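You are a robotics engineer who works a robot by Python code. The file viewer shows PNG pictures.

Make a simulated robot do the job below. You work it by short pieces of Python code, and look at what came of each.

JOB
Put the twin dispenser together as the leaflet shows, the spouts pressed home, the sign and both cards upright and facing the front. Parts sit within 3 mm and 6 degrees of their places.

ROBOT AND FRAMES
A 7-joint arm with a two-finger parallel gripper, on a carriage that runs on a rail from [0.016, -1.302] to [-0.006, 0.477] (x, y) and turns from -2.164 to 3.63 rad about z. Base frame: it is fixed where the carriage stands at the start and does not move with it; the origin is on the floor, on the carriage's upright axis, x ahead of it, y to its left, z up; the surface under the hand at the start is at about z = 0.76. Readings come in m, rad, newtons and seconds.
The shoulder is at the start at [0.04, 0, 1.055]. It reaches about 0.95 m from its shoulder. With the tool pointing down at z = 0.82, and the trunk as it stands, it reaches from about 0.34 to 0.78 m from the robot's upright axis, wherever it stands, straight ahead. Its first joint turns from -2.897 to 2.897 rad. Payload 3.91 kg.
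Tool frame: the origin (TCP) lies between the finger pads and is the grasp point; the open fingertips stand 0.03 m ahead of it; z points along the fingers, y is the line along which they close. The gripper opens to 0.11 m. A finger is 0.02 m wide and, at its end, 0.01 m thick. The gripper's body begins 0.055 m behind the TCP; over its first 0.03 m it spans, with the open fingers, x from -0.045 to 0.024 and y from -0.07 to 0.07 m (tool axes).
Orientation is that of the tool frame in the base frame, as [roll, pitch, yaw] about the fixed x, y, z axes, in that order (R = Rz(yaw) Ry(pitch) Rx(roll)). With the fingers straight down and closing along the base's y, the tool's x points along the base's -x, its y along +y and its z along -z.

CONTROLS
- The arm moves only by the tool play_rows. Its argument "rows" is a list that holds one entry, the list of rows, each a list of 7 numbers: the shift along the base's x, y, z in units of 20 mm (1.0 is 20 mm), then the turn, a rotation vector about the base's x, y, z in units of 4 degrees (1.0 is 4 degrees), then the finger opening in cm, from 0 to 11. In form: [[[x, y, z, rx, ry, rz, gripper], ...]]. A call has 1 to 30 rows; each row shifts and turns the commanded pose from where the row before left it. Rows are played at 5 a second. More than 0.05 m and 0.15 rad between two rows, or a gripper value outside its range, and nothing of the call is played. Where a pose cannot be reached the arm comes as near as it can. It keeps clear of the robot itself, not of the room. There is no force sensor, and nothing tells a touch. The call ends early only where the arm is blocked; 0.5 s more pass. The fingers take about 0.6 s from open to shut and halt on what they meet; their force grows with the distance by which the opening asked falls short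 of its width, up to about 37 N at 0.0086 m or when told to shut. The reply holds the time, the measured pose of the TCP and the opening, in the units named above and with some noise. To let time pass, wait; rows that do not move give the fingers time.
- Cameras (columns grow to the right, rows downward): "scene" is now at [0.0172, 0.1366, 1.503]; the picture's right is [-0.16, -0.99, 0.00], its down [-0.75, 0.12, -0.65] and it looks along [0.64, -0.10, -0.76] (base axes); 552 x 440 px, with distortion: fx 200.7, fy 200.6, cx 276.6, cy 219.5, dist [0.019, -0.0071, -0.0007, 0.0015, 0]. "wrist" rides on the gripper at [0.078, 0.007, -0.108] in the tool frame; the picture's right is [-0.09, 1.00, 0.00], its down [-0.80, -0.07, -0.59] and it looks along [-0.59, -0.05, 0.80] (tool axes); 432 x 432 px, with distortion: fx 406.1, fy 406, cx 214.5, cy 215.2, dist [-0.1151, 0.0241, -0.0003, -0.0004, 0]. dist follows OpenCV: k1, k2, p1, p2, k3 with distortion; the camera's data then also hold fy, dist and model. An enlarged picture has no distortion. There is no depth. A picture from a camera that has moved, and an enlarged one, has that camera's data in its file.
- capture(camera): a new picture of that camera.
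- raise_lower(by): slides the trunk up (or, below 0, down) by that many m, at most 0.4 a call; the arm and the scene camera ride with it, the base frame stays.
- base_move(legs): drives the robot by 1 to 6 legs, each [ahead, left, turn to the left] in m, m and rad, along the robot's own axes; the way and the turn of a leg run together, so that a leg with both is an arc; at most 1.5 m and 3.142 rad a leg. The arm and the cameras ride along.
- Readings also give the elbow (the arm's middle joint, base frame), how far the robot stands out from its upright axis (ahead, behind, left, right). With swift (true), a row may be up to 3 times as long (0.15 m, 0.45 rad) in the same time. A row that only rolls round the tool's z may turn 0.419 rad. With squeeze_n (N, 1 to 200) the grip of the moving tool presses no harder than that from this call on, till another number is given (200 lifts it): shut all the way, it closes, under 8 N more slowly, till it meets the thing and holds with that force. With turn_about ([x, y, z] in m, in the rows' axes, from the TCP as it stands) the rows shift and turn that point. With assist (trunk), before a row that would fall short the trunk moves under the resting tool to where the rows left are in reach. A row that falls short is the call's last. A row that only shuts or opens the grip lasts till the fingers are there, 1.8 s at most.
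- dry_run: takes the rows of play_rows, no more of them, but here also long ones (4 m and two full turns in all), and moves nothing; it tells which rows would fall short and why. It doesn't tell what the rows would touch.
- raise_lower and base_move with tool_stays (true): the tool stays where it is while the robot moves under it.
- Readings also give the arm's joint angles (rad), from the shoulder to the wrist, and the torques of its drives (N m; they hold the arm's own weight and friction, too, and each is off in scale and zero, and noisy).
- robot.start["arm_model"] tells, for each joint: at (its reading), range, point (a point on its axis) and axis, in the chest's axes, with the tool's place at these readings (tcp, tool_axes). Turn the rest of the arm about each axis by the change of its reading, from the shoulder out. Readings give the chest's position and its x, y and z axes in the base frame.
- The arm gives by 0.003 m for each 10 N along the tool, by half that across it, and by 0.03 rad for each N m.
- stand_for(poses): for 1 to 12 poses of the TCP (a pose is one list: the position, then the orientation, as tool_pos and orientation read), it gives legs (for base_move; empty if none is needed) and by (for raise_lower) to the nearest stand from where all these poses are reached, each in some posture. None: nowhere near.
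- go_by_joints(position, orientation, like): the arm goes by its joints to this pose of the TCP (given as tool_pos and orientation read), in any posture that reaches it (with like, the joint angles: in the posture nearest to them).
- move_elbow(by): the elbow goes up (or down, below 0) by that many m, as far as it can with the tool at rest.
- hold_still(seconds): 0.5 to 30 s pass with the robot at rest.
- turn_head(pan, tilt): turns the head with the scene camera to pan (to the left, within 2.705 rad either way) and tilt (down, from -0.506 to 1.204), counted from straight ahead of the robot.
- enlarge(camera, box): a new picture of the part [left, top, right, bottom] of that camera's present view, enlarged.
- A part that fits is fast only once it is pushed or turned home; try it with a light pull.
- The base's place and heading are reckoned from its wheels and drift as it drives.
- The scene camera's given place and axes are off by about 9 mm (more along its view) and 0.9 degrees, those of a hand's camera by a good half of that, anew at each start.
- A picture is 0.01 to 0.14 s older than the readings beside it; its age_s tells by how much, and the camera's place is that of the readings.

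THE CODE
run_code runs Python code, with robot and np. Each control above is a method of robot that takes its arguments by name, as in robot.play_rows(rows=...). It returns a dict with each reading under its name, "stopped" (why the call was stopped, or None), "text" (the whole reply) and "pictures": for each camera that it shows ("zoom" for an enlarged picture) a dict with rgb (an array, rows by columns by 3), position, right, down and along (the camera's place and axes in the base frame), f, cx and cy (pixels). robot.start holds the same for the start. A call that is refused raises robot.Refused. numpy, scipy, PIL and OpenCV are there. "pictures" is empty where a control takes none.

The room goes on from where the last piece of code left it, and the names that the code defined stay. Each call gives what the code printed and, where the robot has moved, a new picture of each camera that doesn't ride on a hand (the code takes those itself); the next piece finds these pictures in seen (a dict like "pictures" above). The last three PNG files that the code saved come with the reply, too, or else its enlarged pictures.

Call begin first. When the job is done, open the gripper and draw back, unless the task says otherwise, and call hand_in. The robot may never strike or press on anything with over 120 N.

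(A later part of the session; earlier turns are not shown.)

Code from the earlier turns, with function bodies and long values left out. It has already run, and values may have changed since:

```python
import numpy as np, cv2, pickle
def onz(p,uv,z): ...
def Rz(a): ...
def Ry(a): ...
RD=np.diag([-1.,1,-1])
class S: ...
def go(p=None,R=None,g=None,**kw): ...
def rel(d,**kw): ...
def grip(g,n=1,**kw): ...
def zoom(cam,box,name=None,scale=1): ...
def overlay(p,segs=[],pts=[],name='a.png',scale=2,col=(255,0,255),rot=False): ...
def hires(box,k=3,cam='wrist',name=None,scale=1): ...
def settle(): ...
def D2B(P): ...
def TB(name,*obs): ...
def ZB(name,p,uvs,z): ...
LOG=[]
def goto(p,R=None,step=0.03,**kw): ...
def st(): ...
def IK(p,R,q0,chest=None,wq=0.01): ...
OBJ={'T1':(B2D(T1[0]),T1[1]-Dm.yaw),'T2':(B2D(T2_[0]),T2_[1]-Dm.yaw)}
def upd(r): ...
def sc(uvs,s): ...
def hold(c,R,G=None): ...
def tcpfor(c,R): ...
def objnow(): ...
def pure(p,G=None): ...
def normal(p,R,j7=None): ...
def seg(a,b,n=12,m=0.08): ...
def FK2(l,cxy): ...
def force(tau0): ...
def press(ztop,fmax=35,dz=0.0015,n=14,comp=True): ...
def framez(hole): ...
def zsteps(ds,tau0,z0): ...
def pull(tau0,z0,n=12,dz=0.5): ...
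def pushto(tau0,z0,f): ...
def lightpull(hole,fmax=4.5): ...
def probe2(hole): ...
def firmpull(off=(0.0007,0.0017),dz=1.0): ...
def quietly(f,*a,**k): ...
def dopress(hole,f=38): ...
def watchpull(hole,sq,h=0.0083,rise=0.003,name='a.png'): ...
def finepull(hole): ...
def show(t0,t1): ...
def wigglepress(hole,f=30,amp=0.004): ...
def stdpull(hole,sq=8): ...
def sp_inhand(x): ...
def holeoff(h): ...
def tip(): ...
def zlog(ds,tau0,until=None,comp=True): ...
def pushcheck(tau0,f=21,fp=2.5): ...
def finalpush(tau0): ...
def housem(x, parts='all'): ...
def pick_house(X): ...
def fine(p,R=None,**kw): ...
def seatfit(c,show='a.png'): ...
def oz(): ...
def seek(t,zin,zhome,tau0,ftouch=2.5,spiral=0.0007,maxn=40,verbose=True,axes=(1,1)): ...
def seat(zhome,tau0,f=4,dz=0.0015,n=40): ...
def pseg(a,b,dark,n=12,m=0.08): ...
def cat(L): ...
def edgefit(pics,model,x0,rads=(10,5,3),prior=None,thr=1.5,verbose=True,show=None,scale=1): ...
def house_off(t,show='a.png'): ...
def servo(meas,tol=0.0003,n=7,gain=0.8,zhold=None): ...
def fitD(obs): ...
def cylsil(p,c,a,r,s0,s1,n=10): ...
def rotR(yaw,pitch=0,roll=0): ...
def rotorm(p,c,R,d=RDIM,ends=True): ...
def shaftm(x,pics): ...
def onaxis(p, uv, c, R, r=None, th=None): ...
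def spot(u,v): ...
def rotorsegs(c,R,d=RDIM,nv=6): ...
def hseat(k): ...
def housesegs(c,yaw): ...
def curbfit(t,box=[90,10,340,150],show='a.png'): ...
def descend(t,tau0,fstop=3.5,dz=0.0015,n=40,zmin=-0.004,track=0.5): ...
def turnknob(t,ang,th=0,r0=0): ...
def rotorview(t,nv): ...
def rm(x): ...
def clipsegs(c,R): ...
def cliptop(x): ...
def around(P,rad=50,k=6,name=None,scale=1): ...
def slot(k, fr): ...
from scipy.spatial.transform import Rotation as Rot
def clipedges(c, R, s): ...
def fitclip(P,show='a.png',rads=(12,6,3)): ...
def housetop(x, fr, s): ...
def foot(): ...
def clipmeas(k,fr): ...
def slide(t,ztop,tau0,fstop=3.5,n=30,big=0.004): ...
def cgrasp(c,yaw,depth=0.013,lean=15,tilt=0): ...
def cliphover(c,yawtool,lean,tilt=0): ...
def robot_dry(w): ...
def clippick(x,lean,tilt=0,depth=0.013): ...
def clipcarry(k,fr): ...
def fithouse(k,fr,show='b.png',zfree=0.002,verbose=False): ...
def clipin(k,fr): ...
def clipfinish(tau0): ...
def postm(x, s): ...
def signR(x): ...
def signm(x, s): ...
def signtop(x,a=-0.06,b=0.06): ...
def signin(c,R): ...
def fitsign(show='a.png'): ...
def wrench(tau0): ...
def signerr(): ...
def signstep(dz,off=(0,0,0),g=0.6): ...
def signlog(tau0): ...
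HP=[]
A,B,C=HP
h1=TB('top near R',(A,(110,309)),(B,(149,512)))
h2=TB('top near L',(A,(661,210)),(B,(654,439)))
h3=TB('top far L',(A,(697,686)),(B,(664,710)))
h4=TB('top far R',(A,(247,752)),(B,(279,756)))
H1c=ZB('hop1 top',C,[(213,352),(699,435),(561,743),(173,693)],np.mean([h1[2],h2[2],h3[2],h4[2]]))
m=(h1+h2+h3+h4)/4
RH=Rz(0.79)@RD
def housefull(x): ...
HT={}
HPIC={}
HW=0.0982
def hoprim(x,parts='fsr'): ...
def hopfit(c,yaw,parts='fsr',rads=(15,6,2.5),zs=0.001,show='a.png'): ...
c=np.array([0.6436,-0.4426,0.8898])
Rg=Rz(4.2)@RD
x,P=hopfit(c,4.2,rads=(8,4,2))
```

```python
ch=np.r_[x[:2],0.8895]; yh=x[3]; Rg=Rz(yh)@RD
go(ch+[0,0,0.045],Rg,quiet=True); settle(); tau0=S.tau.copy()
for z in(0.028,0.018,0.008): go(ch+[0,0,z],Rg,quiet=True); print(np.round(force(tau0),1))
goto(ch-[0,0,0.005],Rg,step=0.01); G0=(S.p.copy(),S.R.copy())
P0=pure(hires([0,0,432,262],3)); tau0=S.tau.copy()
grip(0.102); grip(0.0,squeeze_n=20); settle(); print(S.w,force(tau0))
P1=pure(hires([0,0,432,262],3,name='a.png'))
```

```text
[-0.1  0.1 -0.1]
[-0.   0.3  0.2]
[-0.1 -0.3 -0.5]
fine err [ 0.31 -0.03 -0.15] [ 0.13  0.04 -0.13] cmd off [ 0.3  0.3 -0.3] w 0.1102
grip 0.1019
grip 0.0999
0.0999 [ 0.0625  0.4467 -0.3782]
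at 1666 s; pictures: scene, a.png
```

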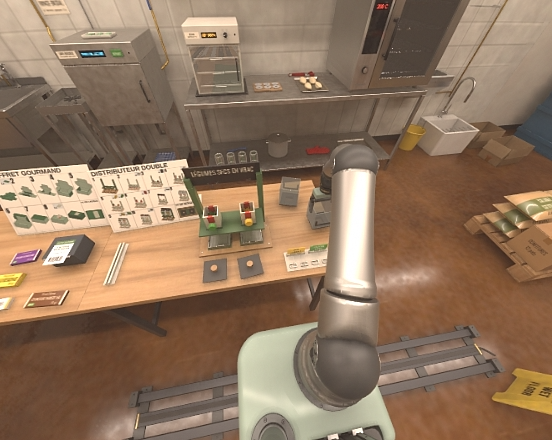

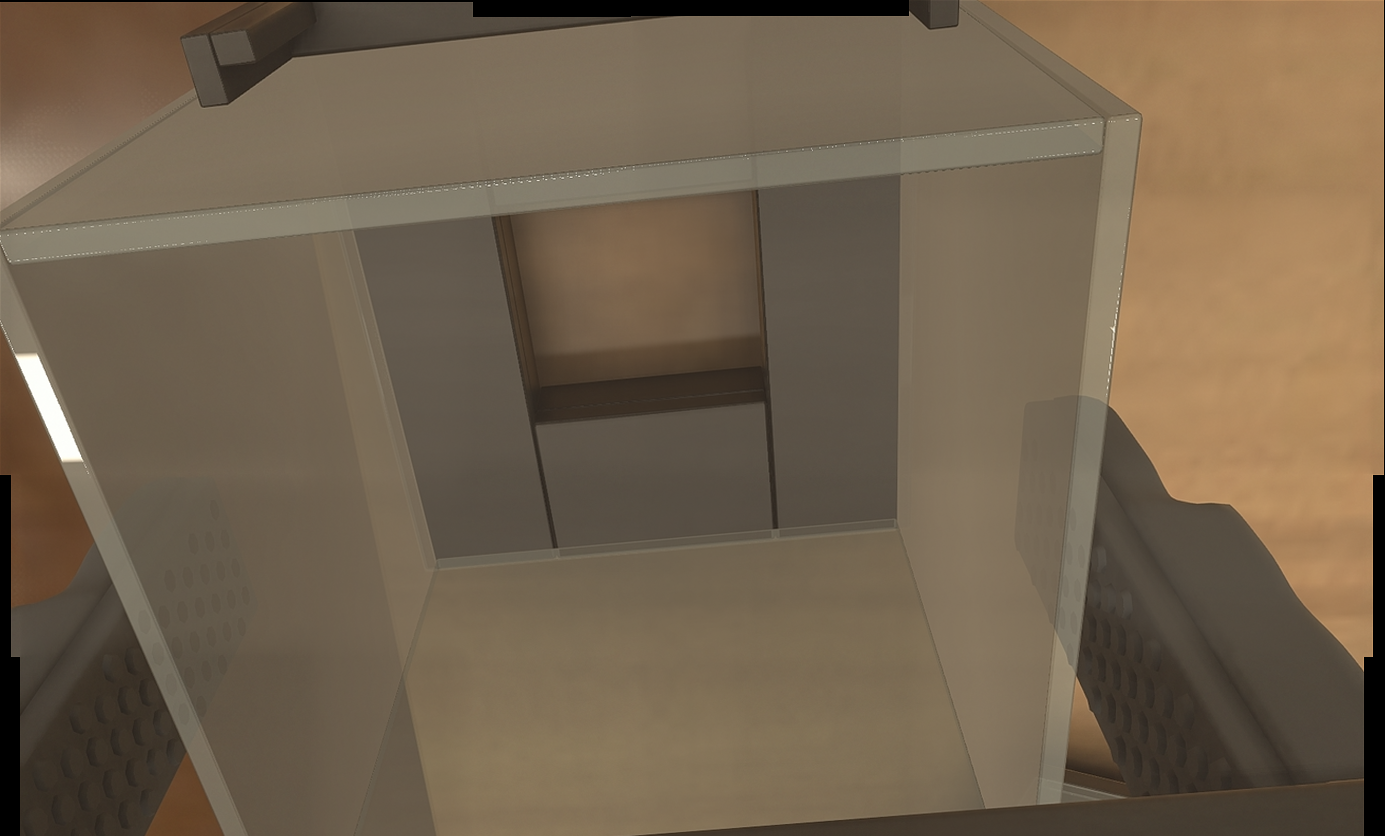

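```python
def rim2(x,parts):
    global HW
    HW=x[4]; return hoprim(x,parts)
def rimP0(x):
    R=Rz(x[3]); c=np.array(x[:3]); Pp=lambda a,b,h=0:c+R@[a,b,h]; o=x[4]/2
    return cat([seg(Pp(-o,-0.04),Pp(-o,o),16),seg(Pp(-o,o),Pp(-0.01,o),12),seg(Pp(-0.037,-o),Pp(0.01,-o),12)])
xx=edgefit([P,P0],lambda x:[rim2(x,'fsr'),rimP0(x)],np.r_[ch,yh,0.099],rads=(25,12,6,3),prior=[0.002,0.002,0.004,1,0.003],show='a.png',scale=0.7)
print(xx)
```

```text
fit [ 0.6423 -0.4424  0.8907  4.3801  0.095 ] n 89 med mm 0.037 inl 0.99
[ 0.6423 -0.4423  0.8907  4.3801  0.095 ]
at 1666 s; pictures: a.png
```

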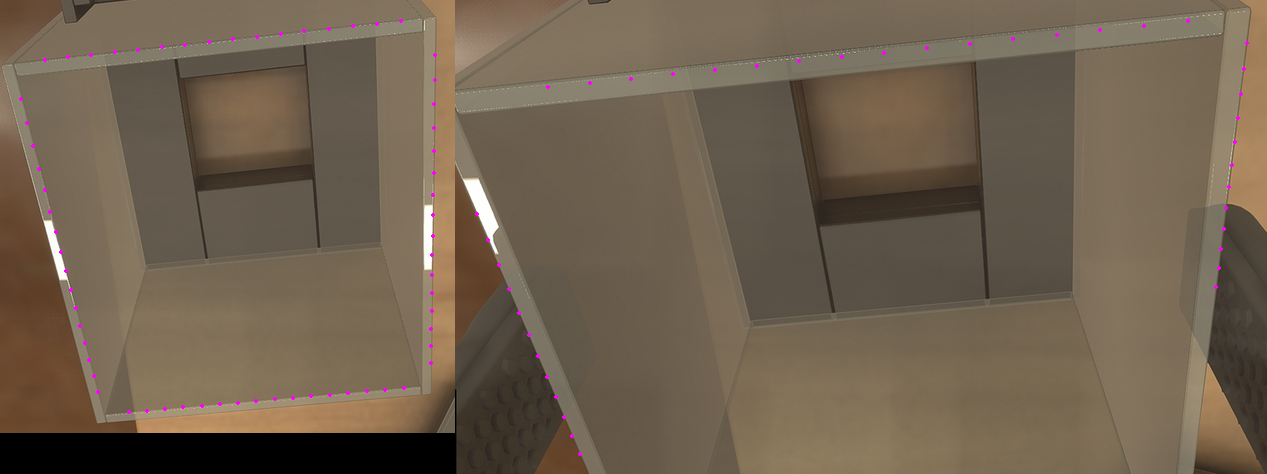

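```python
a=TB('top near L',(A,(661,210)),(B,(654,439)),(P1,(1141,115)))
b=TB('front/right wall inner junction',(A,(128,319)),(P1,(10,263)))
c=TB('front/left wall inner junction',(A,(646,227)),(P1,(1102,151)))
print(np.linalg.norm(b-c))
d=TB('hole far R top',(A,(364,413)),(B,(358,345)),(P1,(535,425))); e=TB('hole far L top',(A,(527,386)),(B,(513,322)),(P1,(766,403))); print(np.linalg.norm(d-e))
for z in(0.886,0.888,0.890):
    Q=onz(P1,np.array([(10,263),(1102,151),(1141,115),(1104,119)],float),z); QA=onz(A,np.array([(128,319),(646,227),(661,210),(110,309)],float),z)
    print(z,np.linalg.norm(Q[0]-Q[1]),np.linalg.norm(Q[2]-Q[3]),np.linalg.norm(QA[0]-QA[1]),np.linalg.norm(QA[2]-QA[3]),np.round(((Q[0]+Q[1])/2-S.p)@Rz(yh)*1000,1))
settle(); print(S.w)
```

```text
top near L [ 591.9 -397.4  887.9] [[-1.3, 3.4], [-3.8, -2.1], [13.3, -3.2]]
front/right wall inner junction [ 601.2 -492.8  888.8] [[0.3, 2.2], [-0.8, -4.8]]
front/left wall inner junction [ 596.2 -398.9  881.1] [[0.4, 1.5], [-0.4, -3.1]]
0.09438031004449915
hole far R top [ 666.  -462.5  780.1] [[0.9, 1.7], [-3.9, 1.0], [4.7, -3.3]]
hole far L top [ 663.  -419.2  779.7] [[-1.2, 2.0], [-1.5, -0.0], [4.0, -2.5]]
0.0434067618600495
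0.886 0.09422051924555423 0.003018444082670612 0.09420547152021205 0.09968542890904424 [-46.3  -0.2   0.5]
0.888 0.09248002090687661 0.002962685560499972 0.09347609244491342 0.09891362165851926 [-46.9  -0.    2.5]
0.89 0.09073952256819907 0.0029069270383293875 0.09274671336961475 0.09814181440799429 [-47.4   0.2   4.5]
0.0999
at 1667 s; pictures: scene
```

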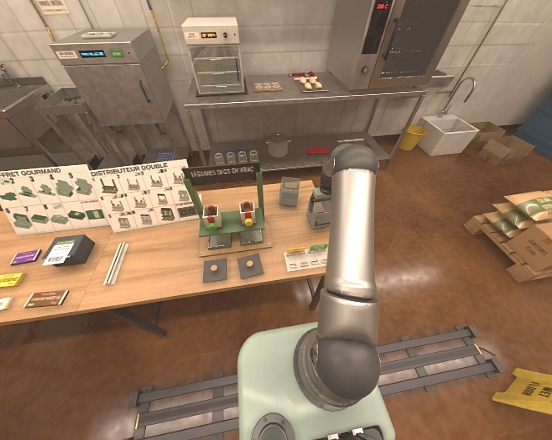

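```python
HW=0.100; HH=0.1262; HN=0.012
for z,uv in((0.776,[(535,425),(766,403)]),(0.7597,[(536,388),(762,367)]),(0.776,[(437,567),(897,527)])):
    Q=onz(P1,np.array(uv,float),z); print(z,np.round((Q-S.p)@Rz(yh)*1000,1).tolist())
c=S.p+Rz(yh)@[0.0006,-0.0002,0.886-S.p[2]]; hold(c,Rz(yh))
tau0=S.tau.copy()
for dz in(0.004,0.01,0.03): rel([0,0,dz],quiet=True)
settle(); print(force(tau0),S.w)
P2=pure(hires([0,0,432,262],3,name='a.png'))
```

```text
0.776 [[21.8, -22.1, -109.5], [21.9, 22.4, -109.5]]
0.7597 [[21.1, -23.1, -125.8], [21.3, 22.7, -125.8]]
0.776 [[51.0, -47.6, -109.5], [51.4, 47.5, -109.5]]
in hand [-0.6 -0.2 -0.5]
[-0.7935  0.0508 -1.4099] 0.0999
at 1669 s; pictures: scene, a.png
```

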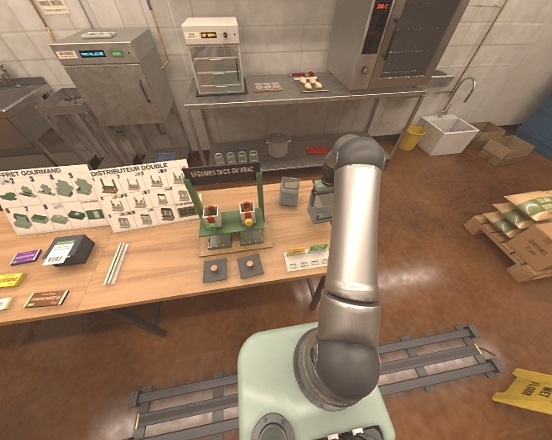

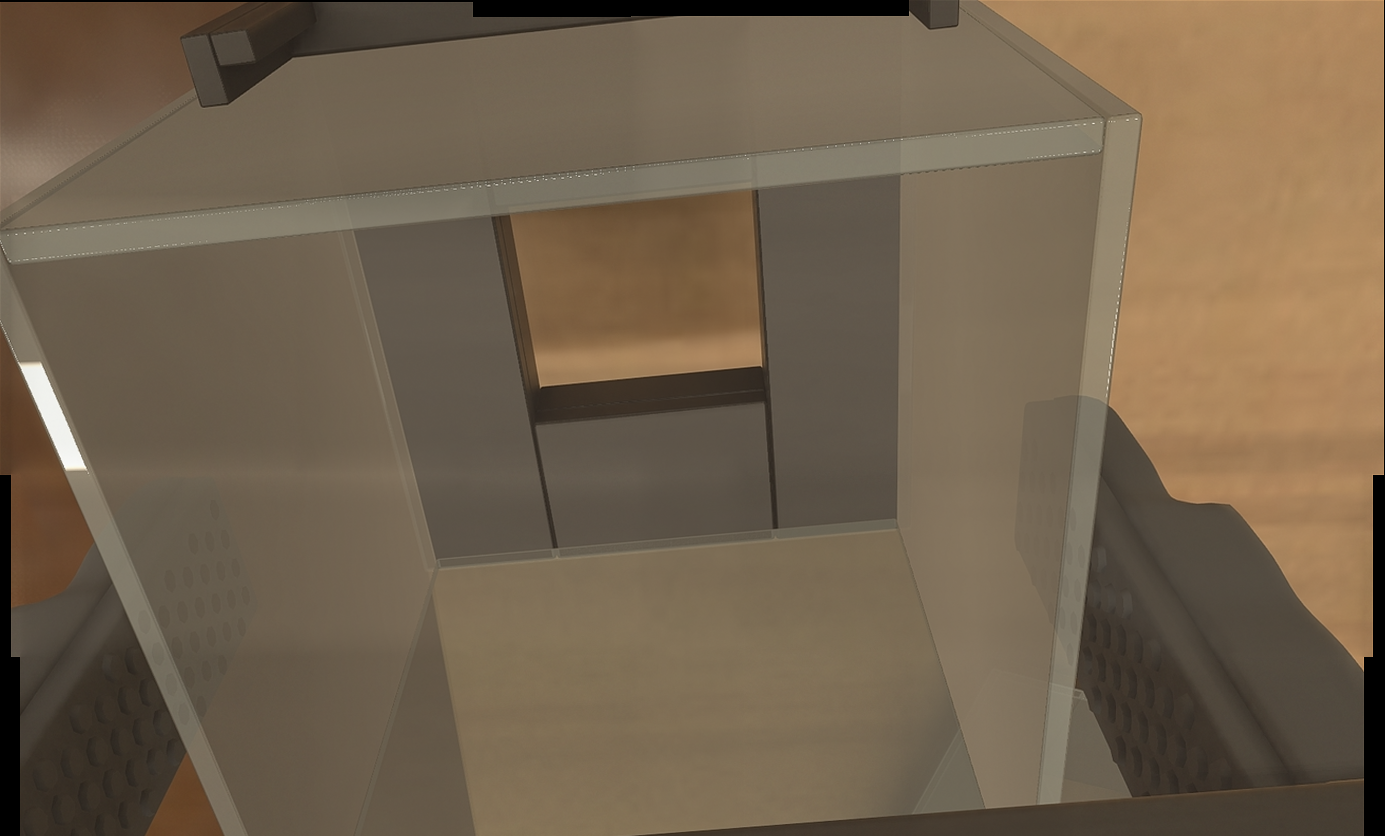

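```python
go([0.62,-0.43,1.05],quiet=True); go([0.56,-0.36,1.125],RH,quiet=True); go([0.56,0.06,1.125],quiet=True)
def hoptarget(k,h): 
    t=HT[k]; return tcpfor(np.r_[t[:2],0.9615+HH+h],Rz(0.79*0.5+t[3]*0.5))
p,R=hoptarget('L',0.03); go(p,R,quiet=True); p,R=hoptarget('L',0.012); goto(p,R); st()
P3=pure(hires([130,40,290,160],6))
t=HT['L']; cc=np.r_[t[:2],0.9615]+Rz(t[3])@[0.028,0,0]
overlay(P3,clipsegs(cc,Rz(t[3])),name='a.png',scale=1.2)
z=zoom('scene',[185,160,275,235],'b.png',1.6)
```

```text
fine err [-0.26 -0.47  0.06] [-0.13 -0.18 -0.08] cmd off [-0.1  0.6 -0.6] w 0.0999
q [-0.456  0.773  0.086  1.112 -0.066  1.257  0.541] tau [  0.27 -25.18   1.18  -9.06  -0.04  -0.04   0.11] elbow [0.3048, -0.1216, 1.3801] chest [0.002, -0.256, 1.1329]
at 1679 s; pictures: scene, a.png, b.png
```

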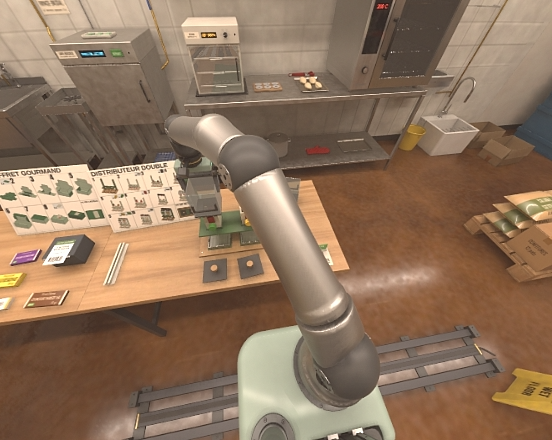

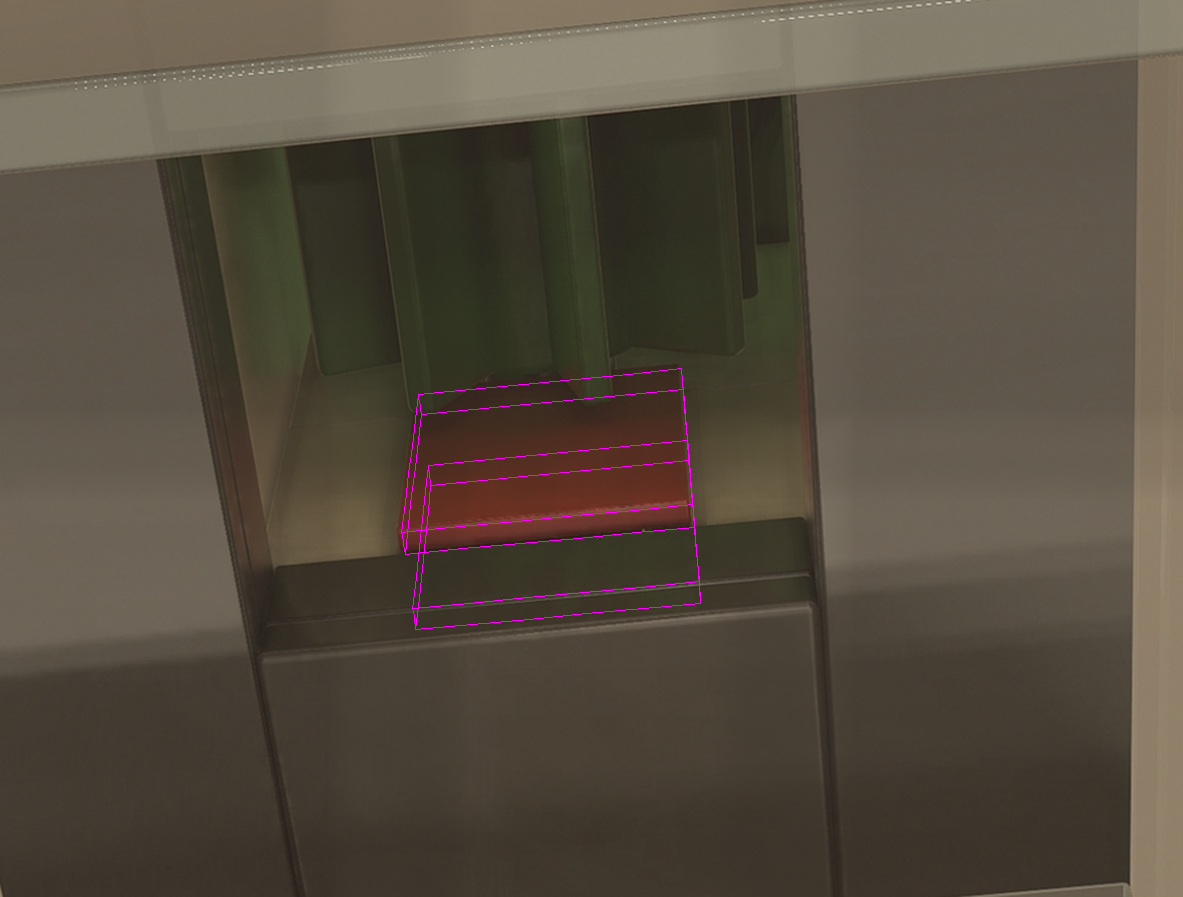

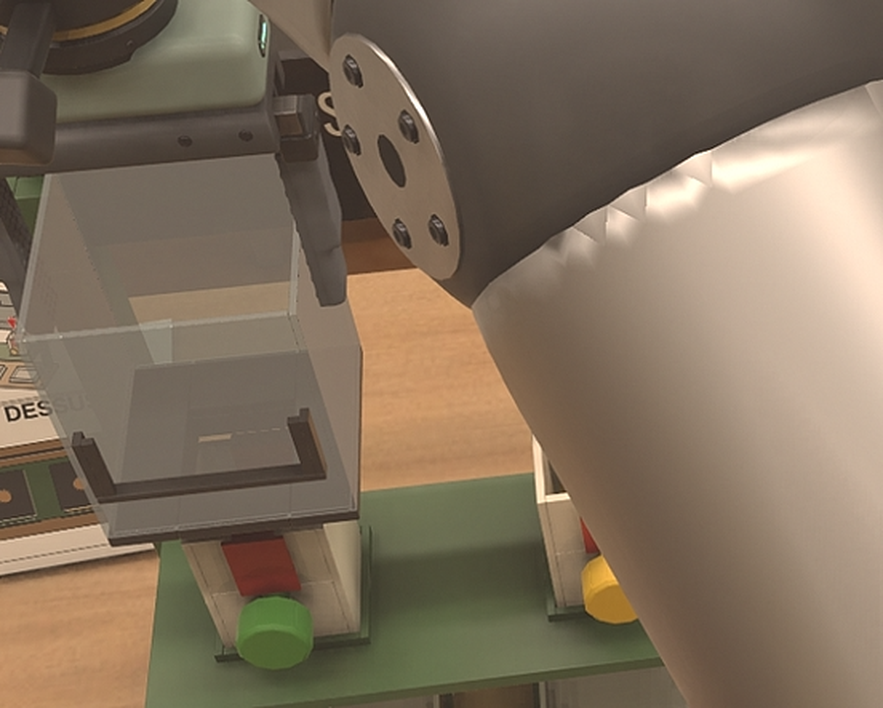

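```python
t=np.r_[HT['L'][:2],0.9615]
rel([0,0,-0.005],quiet=True); rel([0,0,-0.003],quiet=True); tau0=S.tau.copy()
ok=seek(t,0.9615+HH-0.004,0.9615+HH,tau0,ftouch=2.5,spiral=0.0007,maxn=35); print(ok)
P3=pure(hires([0,0,432,262],3,name='a.png'))
```

```text
[(-0.2, 0.9, 3.8, 0.0), (0.1, -0.8, 2.1, 0.2), (0.4, -0.7, 2.1, -0.4), (0.3, 0.2, 2.1, 0.3), (0.1, 0.2, 0.3, -0.0), (-0.1, 0.1, 0.3, 1.5), (-0.6, 0.2, 0.3, 1.8), (-0.6, 1.2, 1.0, 2.2), (0.3, -0.5, 0.0, 3.7), (0.3, -0.5, -0.0, 4.6), (-0.2, 0.5, -0.0, 4.7), (0.5, -0.4, 0.2, 7.1), (0.4, -0.4, 0.6, 4.3), (0.5, 0.7, 0.7, 5.1), (-1.0, 1.0, 0.4, 3.0), (-0.3, -0.8, -1.0, -0.1), (-0.3, -1.1, -1.7, 0.1), (-1.1, 1.0, -1.6, 0.4), (-0.8, -0.1, -3.3, 0.2), (-0.6, 0.1, -4.5, 0.5)]
True
at 1688 s; pictures: scene, a.png
```

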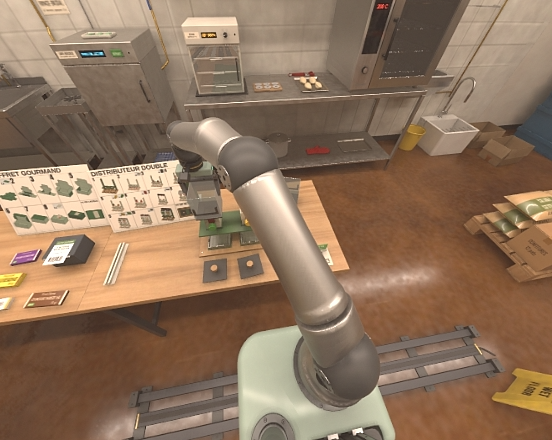

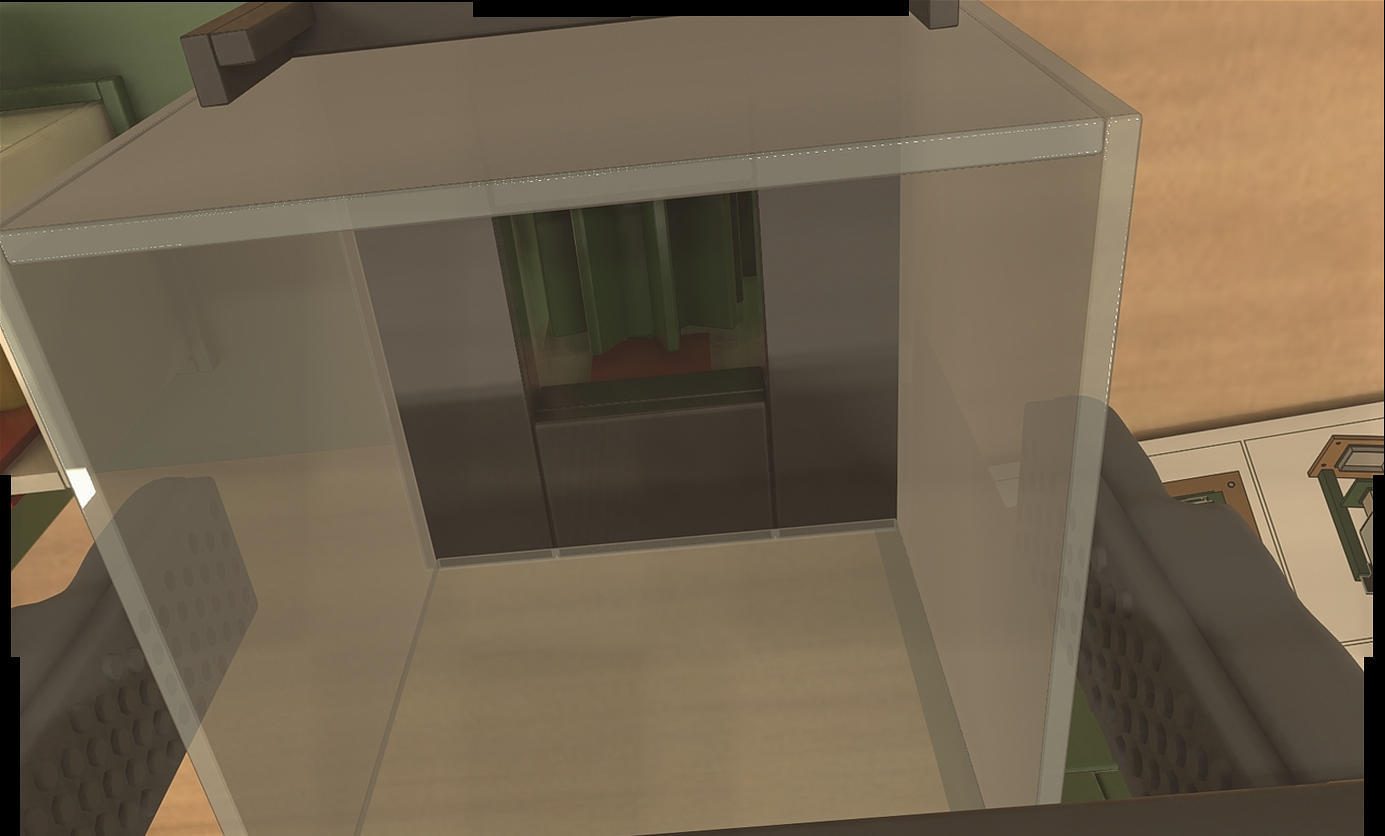

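```python
t2=t+[-0.0007,0,0]
def slide2(t,ztop,tau0,fstop=3.5,n=30,big=0.002,lim=-0.006):
    log=[]
    for i in range(n):
        F=force(tau0); c=objnow()[0]; h=c[2]-ztop; e=t[:2]-c[:2]
        log.append((round(float(h)*1000,1),np.round(-e*1000,1).tolist(),np.round(F).astype(int).tolist()))
        if F[2]>fstop or h<lim: break
        rel(np.r_[np.clip(e*0.4,-0.0005,0.0005),-(big if h>big+0.001 else 0.001)],quiet=True)
    print(log); return h
h=slide2(t2,0.9615+HH-HN,tau0,fstop=4.5)
z=zoom('scene',[185,160,275,235],'b.png',1.6)
```

```text
[(7.5, [0.1, 0.1], [0, 0, 0]), (5.7, [0.2, 0.2], [0, 0, 0]), (3.4, [-0.2, 0.1], [0, 0, 0]), (2.7, [-0.0, -1.0], [0, 0, 0]), (1.6, [0.2, -0.8], [0, 0, 0]), (1.0, [0.0, 0.3], [0, 0, 0]), (0.5, [0.2, -0.4], [0, 0, 2]), (1.3, [0.3, 0.5], [0, 0, 4]), (0.2, [-0.2, 0.6], [0, 0, 7])]
at 1692 s; pictures: scene, b.png
```

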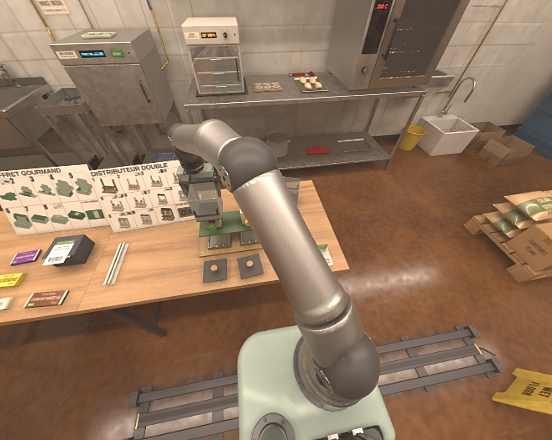

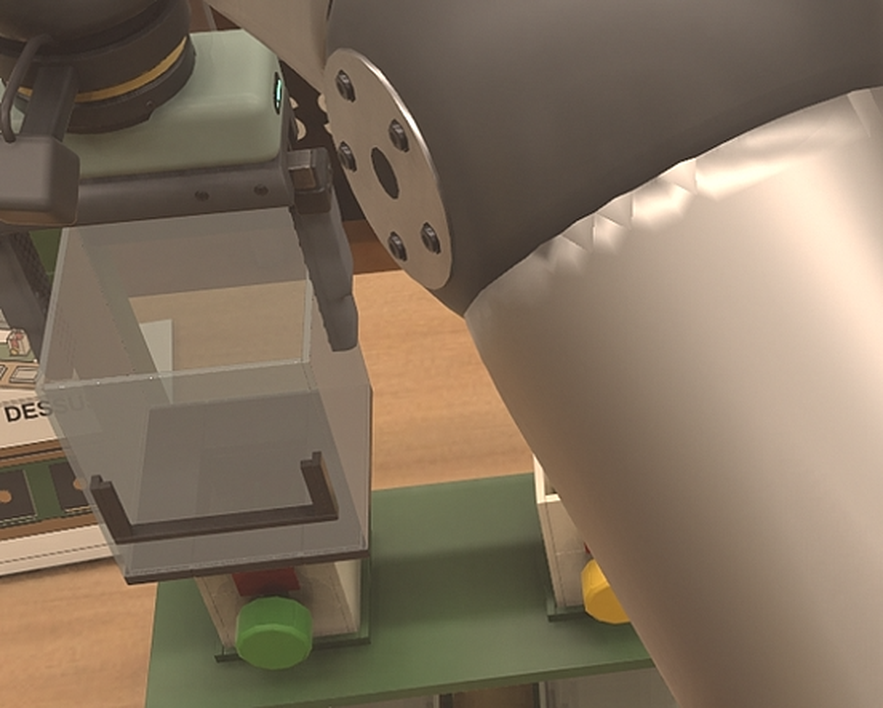

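```python
rel([0,0,0.002],quiet=True); grip(0.11,squeeze_n=200); settle(); 
P4=pure(hires([0,0,432,262],3,name='b.png',scale=0.7))
rel([0,0,0.02],quiet=True); rel([0,0,0.04],quiet=True); go([0.55,0.05,1.16],quiet=True)
go([0.55,-0.3,1.14],RD,quiet=True)
c1h=onz(C,np.array([(213,352),(699,435),(561,743),(173,693)],float),0.886); print(c1h.mean(0),[np.linalg.norm(c1h[i]-c1h[i-1]) for i in range(4)])
ch=c1h.mean(0); yh=-17.9
for lean in (10,15,20,25):
    R=Rz(yh)@Ry(-lean)@RD; tip=ch-[0,0,0.032]; p=tip-0.03*R[:,2]
    q,e,el=IK(p,R,[0.07,0.9,0,1.2,0,0.8,0]); print(lean,p,np.round(q,2),e)
```

```text
grip 0.1097
[ 0.8243 -0.3218  0.886 ] [np.float64(0.1000149513036855), np.float64(0.10020425396747845), np.float64(0.10100484859526317), np.float64(0.10029417838643875)]
10 [ 0.8193 -0.3202  0.8835] [ 0.08  1.53 -0.03  0.21 -0.01  1.23  0.25] 2.7
15 [ 0.8169 -0.3194  0.883 ] [ 0.05  1.34 -0.07  0.62  0.01  0.93  0.26] 0.0
20 [ 0.8145 -0.3186  0.8822] [ 0.03  1.26 -0.11  0.81  0.01  0.73  0.27] 0.0
25 [ 0.8122 -0.3179  0.8812] [-0.01  1.21 -0.15  0.95  0.02  0.56  0.29] 0.0
at 1699 s; pictures: scene, b.png
```

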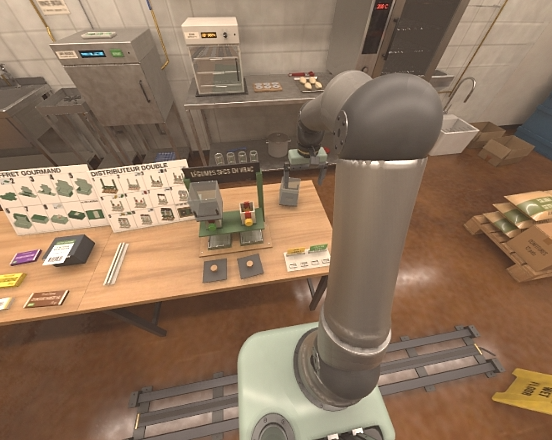

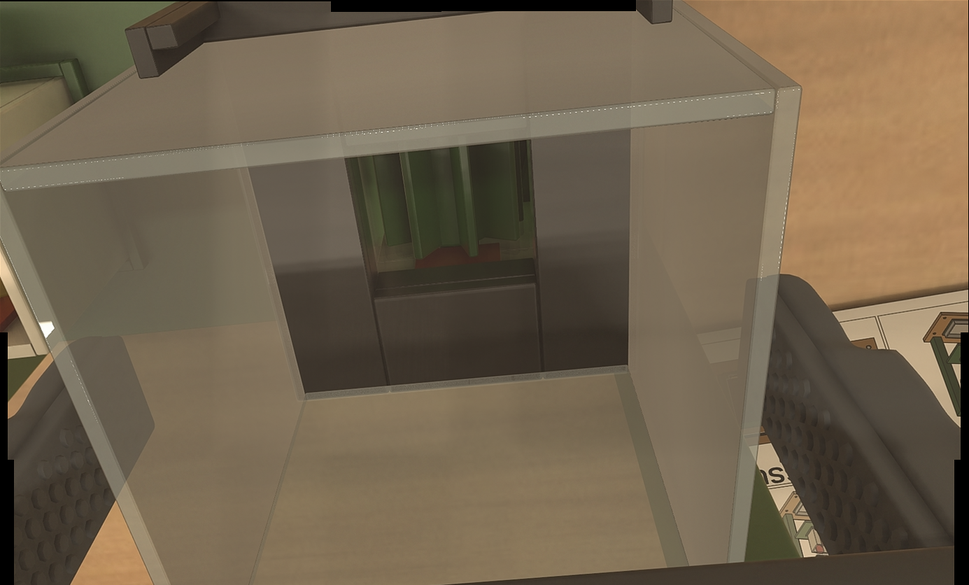

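```python
Rg=Rz(yh)@Ry(-20)@RD
def hgrasp(c,R): return np.array(c)-[0,0,0.032]-0.03*R[:,2]
pg=hgrasp(ch,Rg)
print(robot_dry([(pg+[-0.06,0.02,0.13],Rg),(pg+[0,0,0.06],Rg),(pg,Rg)]))
go([0.62,-0.31,1.08],Rg,quiet=True); go(pg+[-0.06,0.02,0.12],Rg,quiet=True); settle(); st()
x,P=hopfit(np.r_[ch[:2],0.886],yh,rads=(8,4,2),zs=0.0003)
```

```text
every row is in reach
every row is in reach
q [-0.024  0.88  -0.122  1.239  0.002  0.689  0.279] tau [  0.24 -25.85  -0.39  -7.62  -0.09  -0.38   0.1 ] elbow [0.3576, -0.2465, 1.3457] chest [0.0019, -0.256, 1.1329]
fit [  0.8244  -0.3226   0.8861 -18.0623] n 49 med mm 0.01 inl 1.0
at 1703 s; pictures: scene, a.png
```

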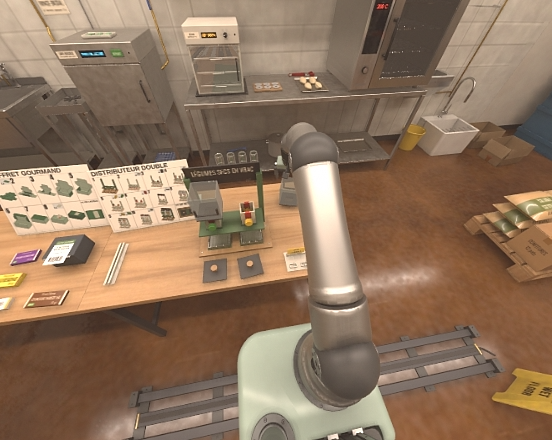

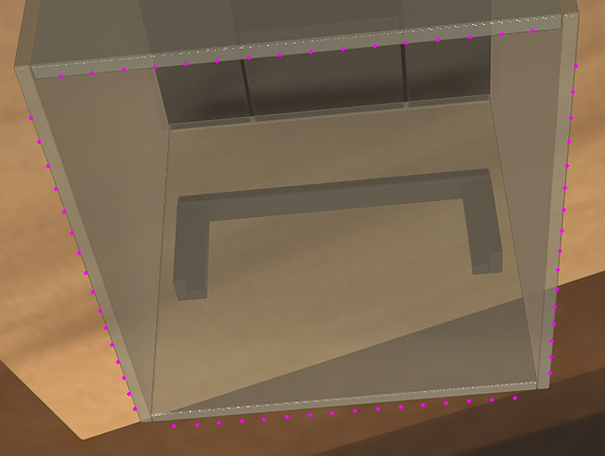

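```python
x,P=hopfit(x[:3]+Rz(yh)@[-0.003,0,0],x[3],rads=(6,3,2),zs=0.0003)
ch=np.r_[x[:2],0.886]; yh=x[3]; Rg=Rz(yh)@Ry(-20)@RD; pg=hgrasp(ch,Rg)
go(pg+[0,0,0.055],Rg,quiet=True); settle(); print(np.round((S.p-pg)*1000,1)); tau0=S.tau.copy()
for z in(0.035,0.025,0.012):
    go(pg+[0,0,z],Rg,quiet=True); F=force(tau0); print(np.round(F,1)); assert F[2]<5
goto(pg,Rg,step=0.01); G0=(S.p.copy(),S.R.copy()); tau0=S.tau.copy()
grip(0.102); grip(0.0,squeeze_n=20); settle(); print(S.w,force(tau0)); hold(ch,Rz(yh),G0); st()
P1=pure(hires([0,0,432,262],3,name='b.png',scale=0.7))
```

```text
fit [  0.8218  -0.3217   0.8861 -18.0571] n 64 med mm 0.01 inl 0.98
[-0.4 -0.7 55. ]
[-0.1 -0.1  0.2]
[-0.1  0.2  0.4]
[ 0.2  0.2 -0.3]
fine err [-0.7  -0.33 -1.14] [ 0.03 -0.04 -0.07] cmd off [-0.3 -0.4 -0.1] w 0.1097
grip 0.1021
grip 0.0996
0.0996 [0.0061 0.0978 0.2476]
in hand [-11.9   0.5  -0.9]
q [ 0.024  1.243 -0.112  0.853  0.014  0.71   0.276] tau [  0.3  -28.65  -0.28  -8.    -0.1   -0.33   0.09] elbow [0.4138, -0.2652, 1.2188] chest [0.0019, -0.256, 1.1329]
at 1710 s; pictures: scene, a.png, b.png
```

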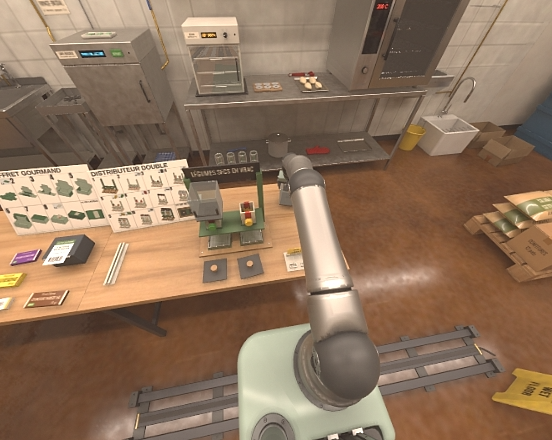

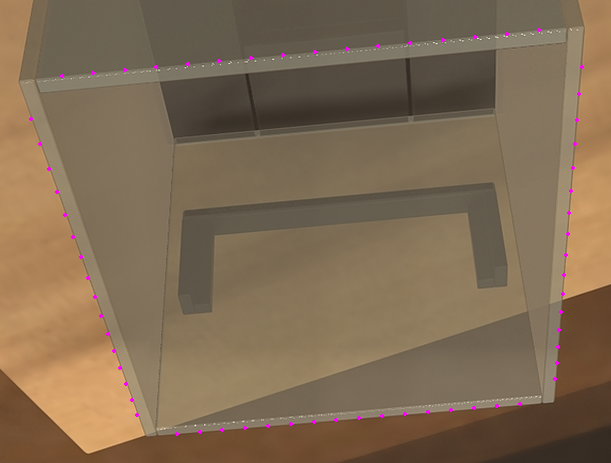

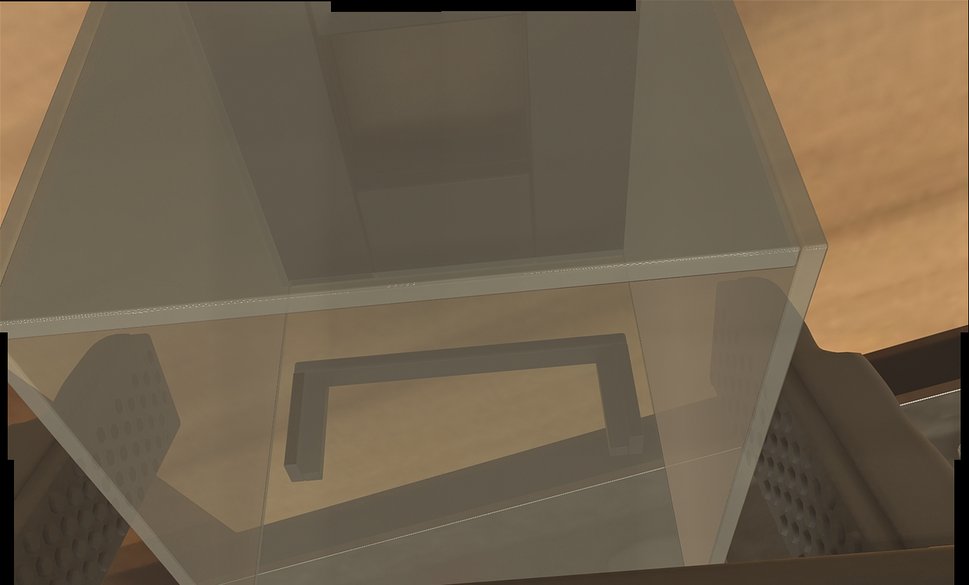

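```python
rel([0,0,0.005],quiet=True); rel([-0.005,0,0.025],quiet=True)
p,R=tcpfor([0.70,-0.36,0.92],Rz(-30)); go(p,R,quiet=True,step=0.02)
p,R=tcpfor([0.63,-0.385,0.92],Rz(-89)); print(robot_dry([(p,R)])); go(p,R,quiet=True,step=0.02); settle(); st()
P2=pure(hires([0,0,432,262],3,name='b.png',scale=0.7))
p,R=tcpfor([0.63,-0.385,0.892],Rz(-89)); go(p,R,quiet=True,step=0.015); settle(); tau0=S.tau.copy()
h=slide2(np.array([0.63,-0.385]),0.886,tau0,fstop=3.0)
```

```text
every row is in reach
every row is in reach
q [-0.325  0.991 -0.646  1.525  0.267  0.726  1.304] tau [  0.31 -21.69  -4.04  -4.6   -0.09  -0.01   0.12] elbow [0.3632, -0.1687, 1.3176] chest [0.0018, -0.256, 1.1329]
[(16.0, [1.8, 0.1], [0, 0, 0]), (15.2, [1.7, 0.6], [2, 1, 3]), (15.1, [2.3, 0.3], [1, -1, 6])]
at 1719 s; pictures: scene, b.png
```

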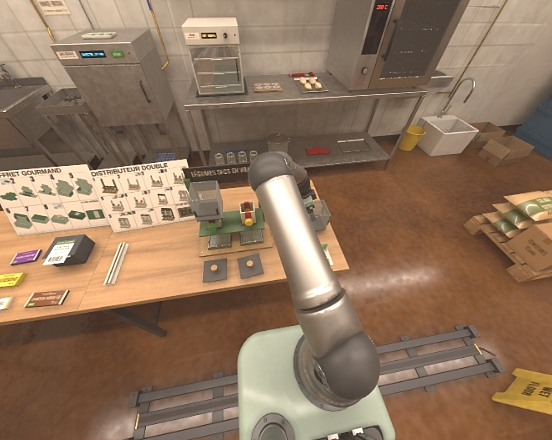

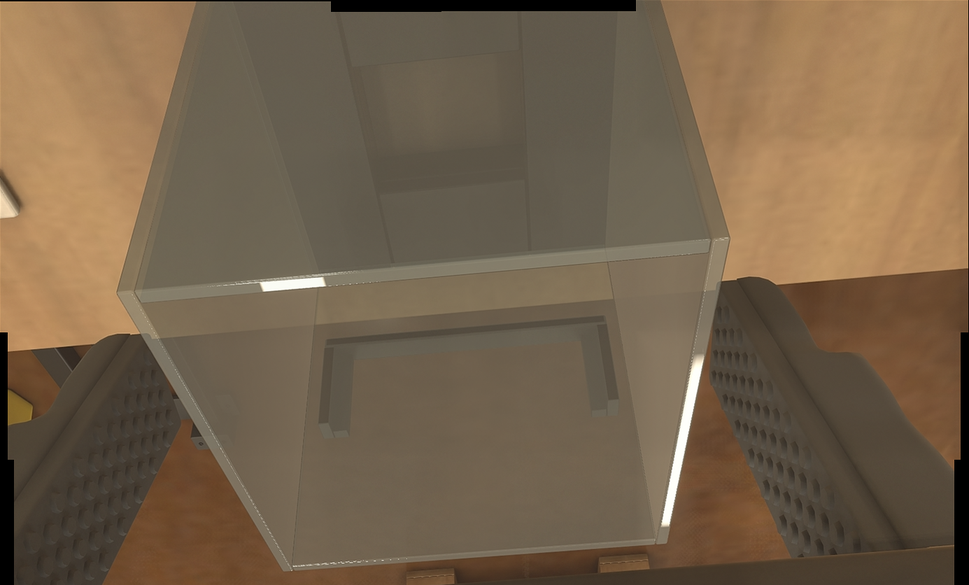

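```python
print(S.w,S.p,S.cp); print([ (l.get('time'),l['grip_width']) for l in LOG[-14:]])
P3=pure(hires([0,0,432,262],3,name='a.png',scale=0.8))
z=zoom('scene',[280,170,360,250],'b.png',1.6)
for z_ in(0.886,0.895,0.905,0.92):
    Q=onz(P2,sc([(117,292),(729,237),(667,543),(283,571)],0.7),z_); print(z_,np.round(Q.mean(0),4),[round(np.linalg.norm(Q[i]-Q[i-1])*1000,1) for i in range(4)])
```

```text
0.0996 [ 0.6315 -0.374   0.896 ] [ 0.6283 -0.3745  0.8831]
[(None, 0.1097), (None, 0.1097), (None, 0.1021), (None, 0.0996), (None, 0.0996), (None, 0.0996), (None, 0.0996), (None, 0.0995), (None, 0.0995), (None, 0.0995), (None, 0.0997), (None, 0.0997), (None, 0.1001), (None, 0.0996)]
0.886 [ 0.6291 -0.4127  0.886 ] [np.float64(99.9), np.float64(99.0), np.float64(100.4), np.float64(99.8)]
0.895 [ 0.63   -0.4002  0.895 ] [np.float64(91.3), np.float64(90.5), np.float64(91.8), np.float64(91.2)]
0.905 [ 0.6311 -0.3863  0.905 ] [np.float64(81.7), np.float64(81.0), np.float64(82.2), np.float64(81.7)]
0.92 [ 0.6326 -0.3655  0.92  ] [np.float64(67.4), np.float64(66.8), np.float64(67.8), np.float64(67.3)]
at 1719 s; pictures: a.png, b.png
```

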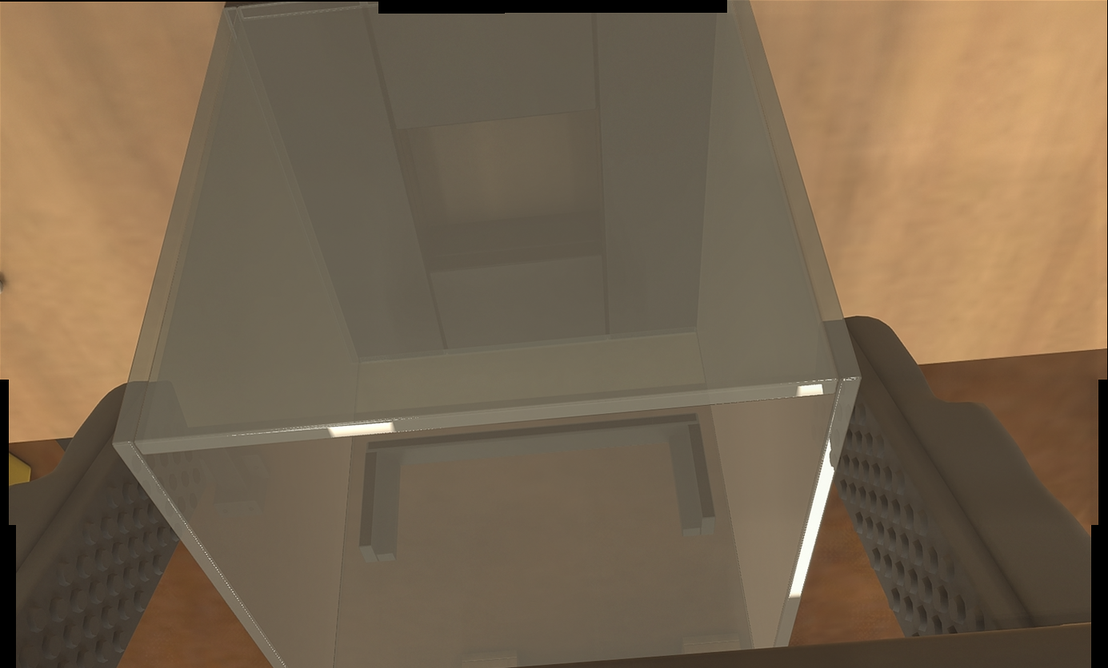

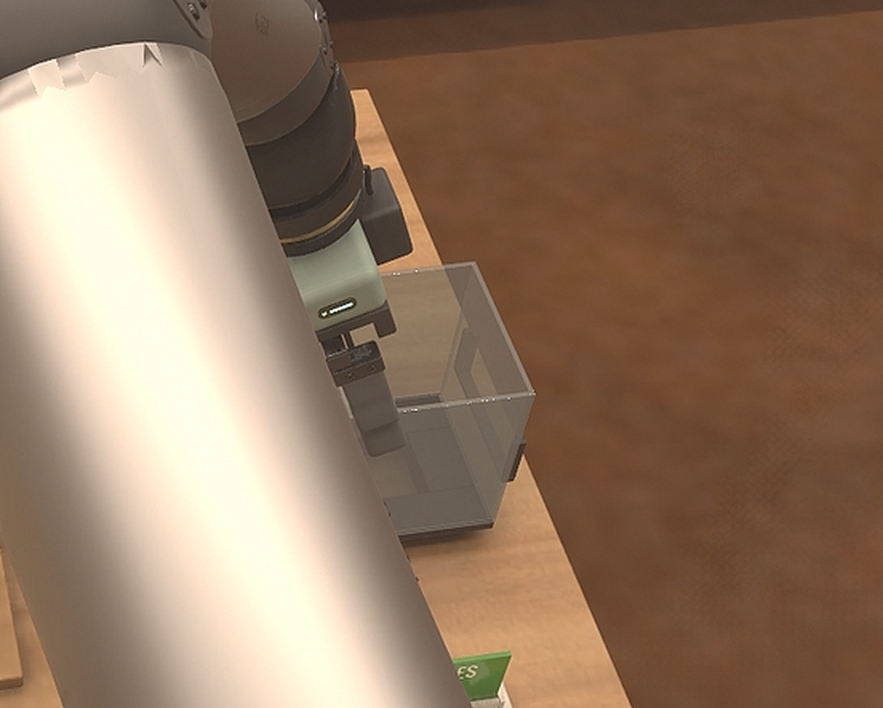

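```python
for l in LOG[-14:]:
    p,R=FK2(l,S.cxy); print(np.round(p*1000,1),np.round(np.degrees(Rot.from_matrix(R@RD.T).as_euler('xyz')),1),l['grip_width'],np.round(l['joint torques'],2),l['stopped'])
print(LOG[-1].keys()); print({k:v for k,v in S.__dict__.items() if k in('g','w','sq')})
```

```text
[ 812.6 -318.1  882.8] [ -0.  -20.1 -18.1] 0.1097 [  0.31 -28.96  -0.12  -8.05  -0.08  -0.35   0.08] None
[ 811.3 -318.9  881.1] [  0.  -20.  -18.1] 0.1097 [  0.33 -29.    -0.07  -7.82  -0.05  -0.41   0.06] None
[ 811.8 -318.9  882.4] [  0.1 -20.1 -18.1] 0.1021 [  0.17 -28.55  -0.32  -7.98  -0.09  -0.36   0.12] None
[ 811.7 -319.8  882.5] [ -0.  -20.1 -18.1] 0.0996 [  0.1  -28.55  -0.62  -8.33  -0.13  -0.3    0.13] None
[ 811.3 -319.7  881.1] [ -0.  -20.1 -18.2] 0.0996 [  0.3  -28.65  -0.28  -8.    -0.1   -0.33   0.09] None
[ 811.9 -318.5  884.8] [  0.1 -19.9 -18.2] 0.0996 [  0.11 -31.19  -0.39  -8.75  -0.15  -0.57   0.12] None
[ 806.  -319.   911.7] [  0.1 -20.  -18.2] 0.0996 [  0.44 -30.6   -0.69  -8.98  -0.18  -0.56   0.07] None
[ 691.2 -355.6  914.9] [  0.2 -20.2 -30.1] 0.0995 [  0.35 -23.65  -1.92  -6.6   -0.19  -0.16   0.12] None
[ 629.1 -375.4  914.3] [ -0.  -20.2 -89.1] 0.0995 [  0.02 -22.15  -4.22  -4.72  -0.19  -0.05   0.07] None
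[ 628.7 -375.3  914.1] [ -0.1 -20.2 -89.1] 0.0995 [  0.31 -21.69  -4.04  -4.6   -0.09  -0.01   0.12] None
[ 631.5 -373.8  897.3] [  0.2 -20.6 -89. ] 0.0997 [  1.82 -10.57   0.81   0.88   0.79  -0.11   0.02] None
[ 631.  -374.1  896.9] [  0.2 -20.6 -89.1] 0.0997 [  1.51 -10.58   0.28   0.46   0.73   0.11   0.15] None
[ 630.9 -373.6  896.2] [  0.3 -20.6 -89. ] 0.1001 [ 2.27 -8.54  0.78  1.73  0.71  0.6   0.2 ] None
[ 631.5 -374.   896. ] [  0.1 -20.7 -89.1] 0.0996 [ 0.9  -7.06  2.    2.01  0.98  0.51  0.19] None
dict_keys(['stopped', 'clock', 'tool_pos', 'orientation', 'grip_width', 'joint angles', 'joint torques', 'elbow', "joints allow a turn about the tool's z of", 'trunk travel left (down, up)', 'robot x, y, heading', 'stands out', 'chest position', 'chest axes', 'head pan, tilt'])
{'w': 0.0996, 'g': 0.0}
at 1719 s; pictures: none, as the robot has not moved
```

```python
def shift(Pa,Pb,box):
    l,t,r,b=box; a=cv2.cvtColor(Pa['rgb'][t:b,l:r],cv2.COLOR_RGB2GRAY).astype(np.float32); c=cv2.cvtColor(Pb['rgb'][t:b,l:r],cv2.COLOR_RGB2GRAY).astype(np.float32)
    return np.round(cv2.phaseCorrelate(a,c,cv2.createHanningWindow(a.shape[::-1],cv2.CV_32F))[0],1)
tauF=np.array(LOG[-5]['joint torques']); print(tauF)
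ims=[]
for dz in(0.005,0.004,0.003,0.003,0.002):
    rel([0.0006,0,dz],quiet=True); settle(); P=pure(hires([0,0,432,262],3)); print(np.round(S.p*1000,1),np.round((S.cp-S.p)*1000,1),np.round(force(tauF),1),S.w,shift(P3,P,(950,380,1150,560)))
upd(robot.hold_still(seconds=3)); P=pure(hires([0,0,432,262],3,name='a.png',scale=0.8)); print(shift(P3,P,(950,380,1150,560)),S.w)
```

```text
[  0.31 -21.69  -4.04  -4.6   -0.09  -0.01   0.12]
[ 630.7 -374.3  896.2] [-1.8 -0.2 -8.1] [ 2.1  2.2 16.4] 0.0996 [-0.1 -0. ]
[ 630.6 -374.4  896.5] [-1.1 -0.  -4.4] [1.3 1.2 7.6] 0.0996 [-0.1 -0.1]
[ 630.2 -374.7  896.3] [-0.1  0.2 -1.3] [2.1 0.8 1.3] 0.0996 [-0.1 -0.1]
[ 629.3 -375.6  896.6] [1.3 1.1 1.4] [-0.3  0.2 -4.9] 0.0996 [ 0.1 -0.1]
[ 631.3 -375.6  899.1] [0.  1.1 0.9] [-0.1  0.  -5.5] 0.0996 [ 0.1 -0.1]
[ 0.1 -0.1] 0.0996
at 1727 s; pictures: scene, a.png
```

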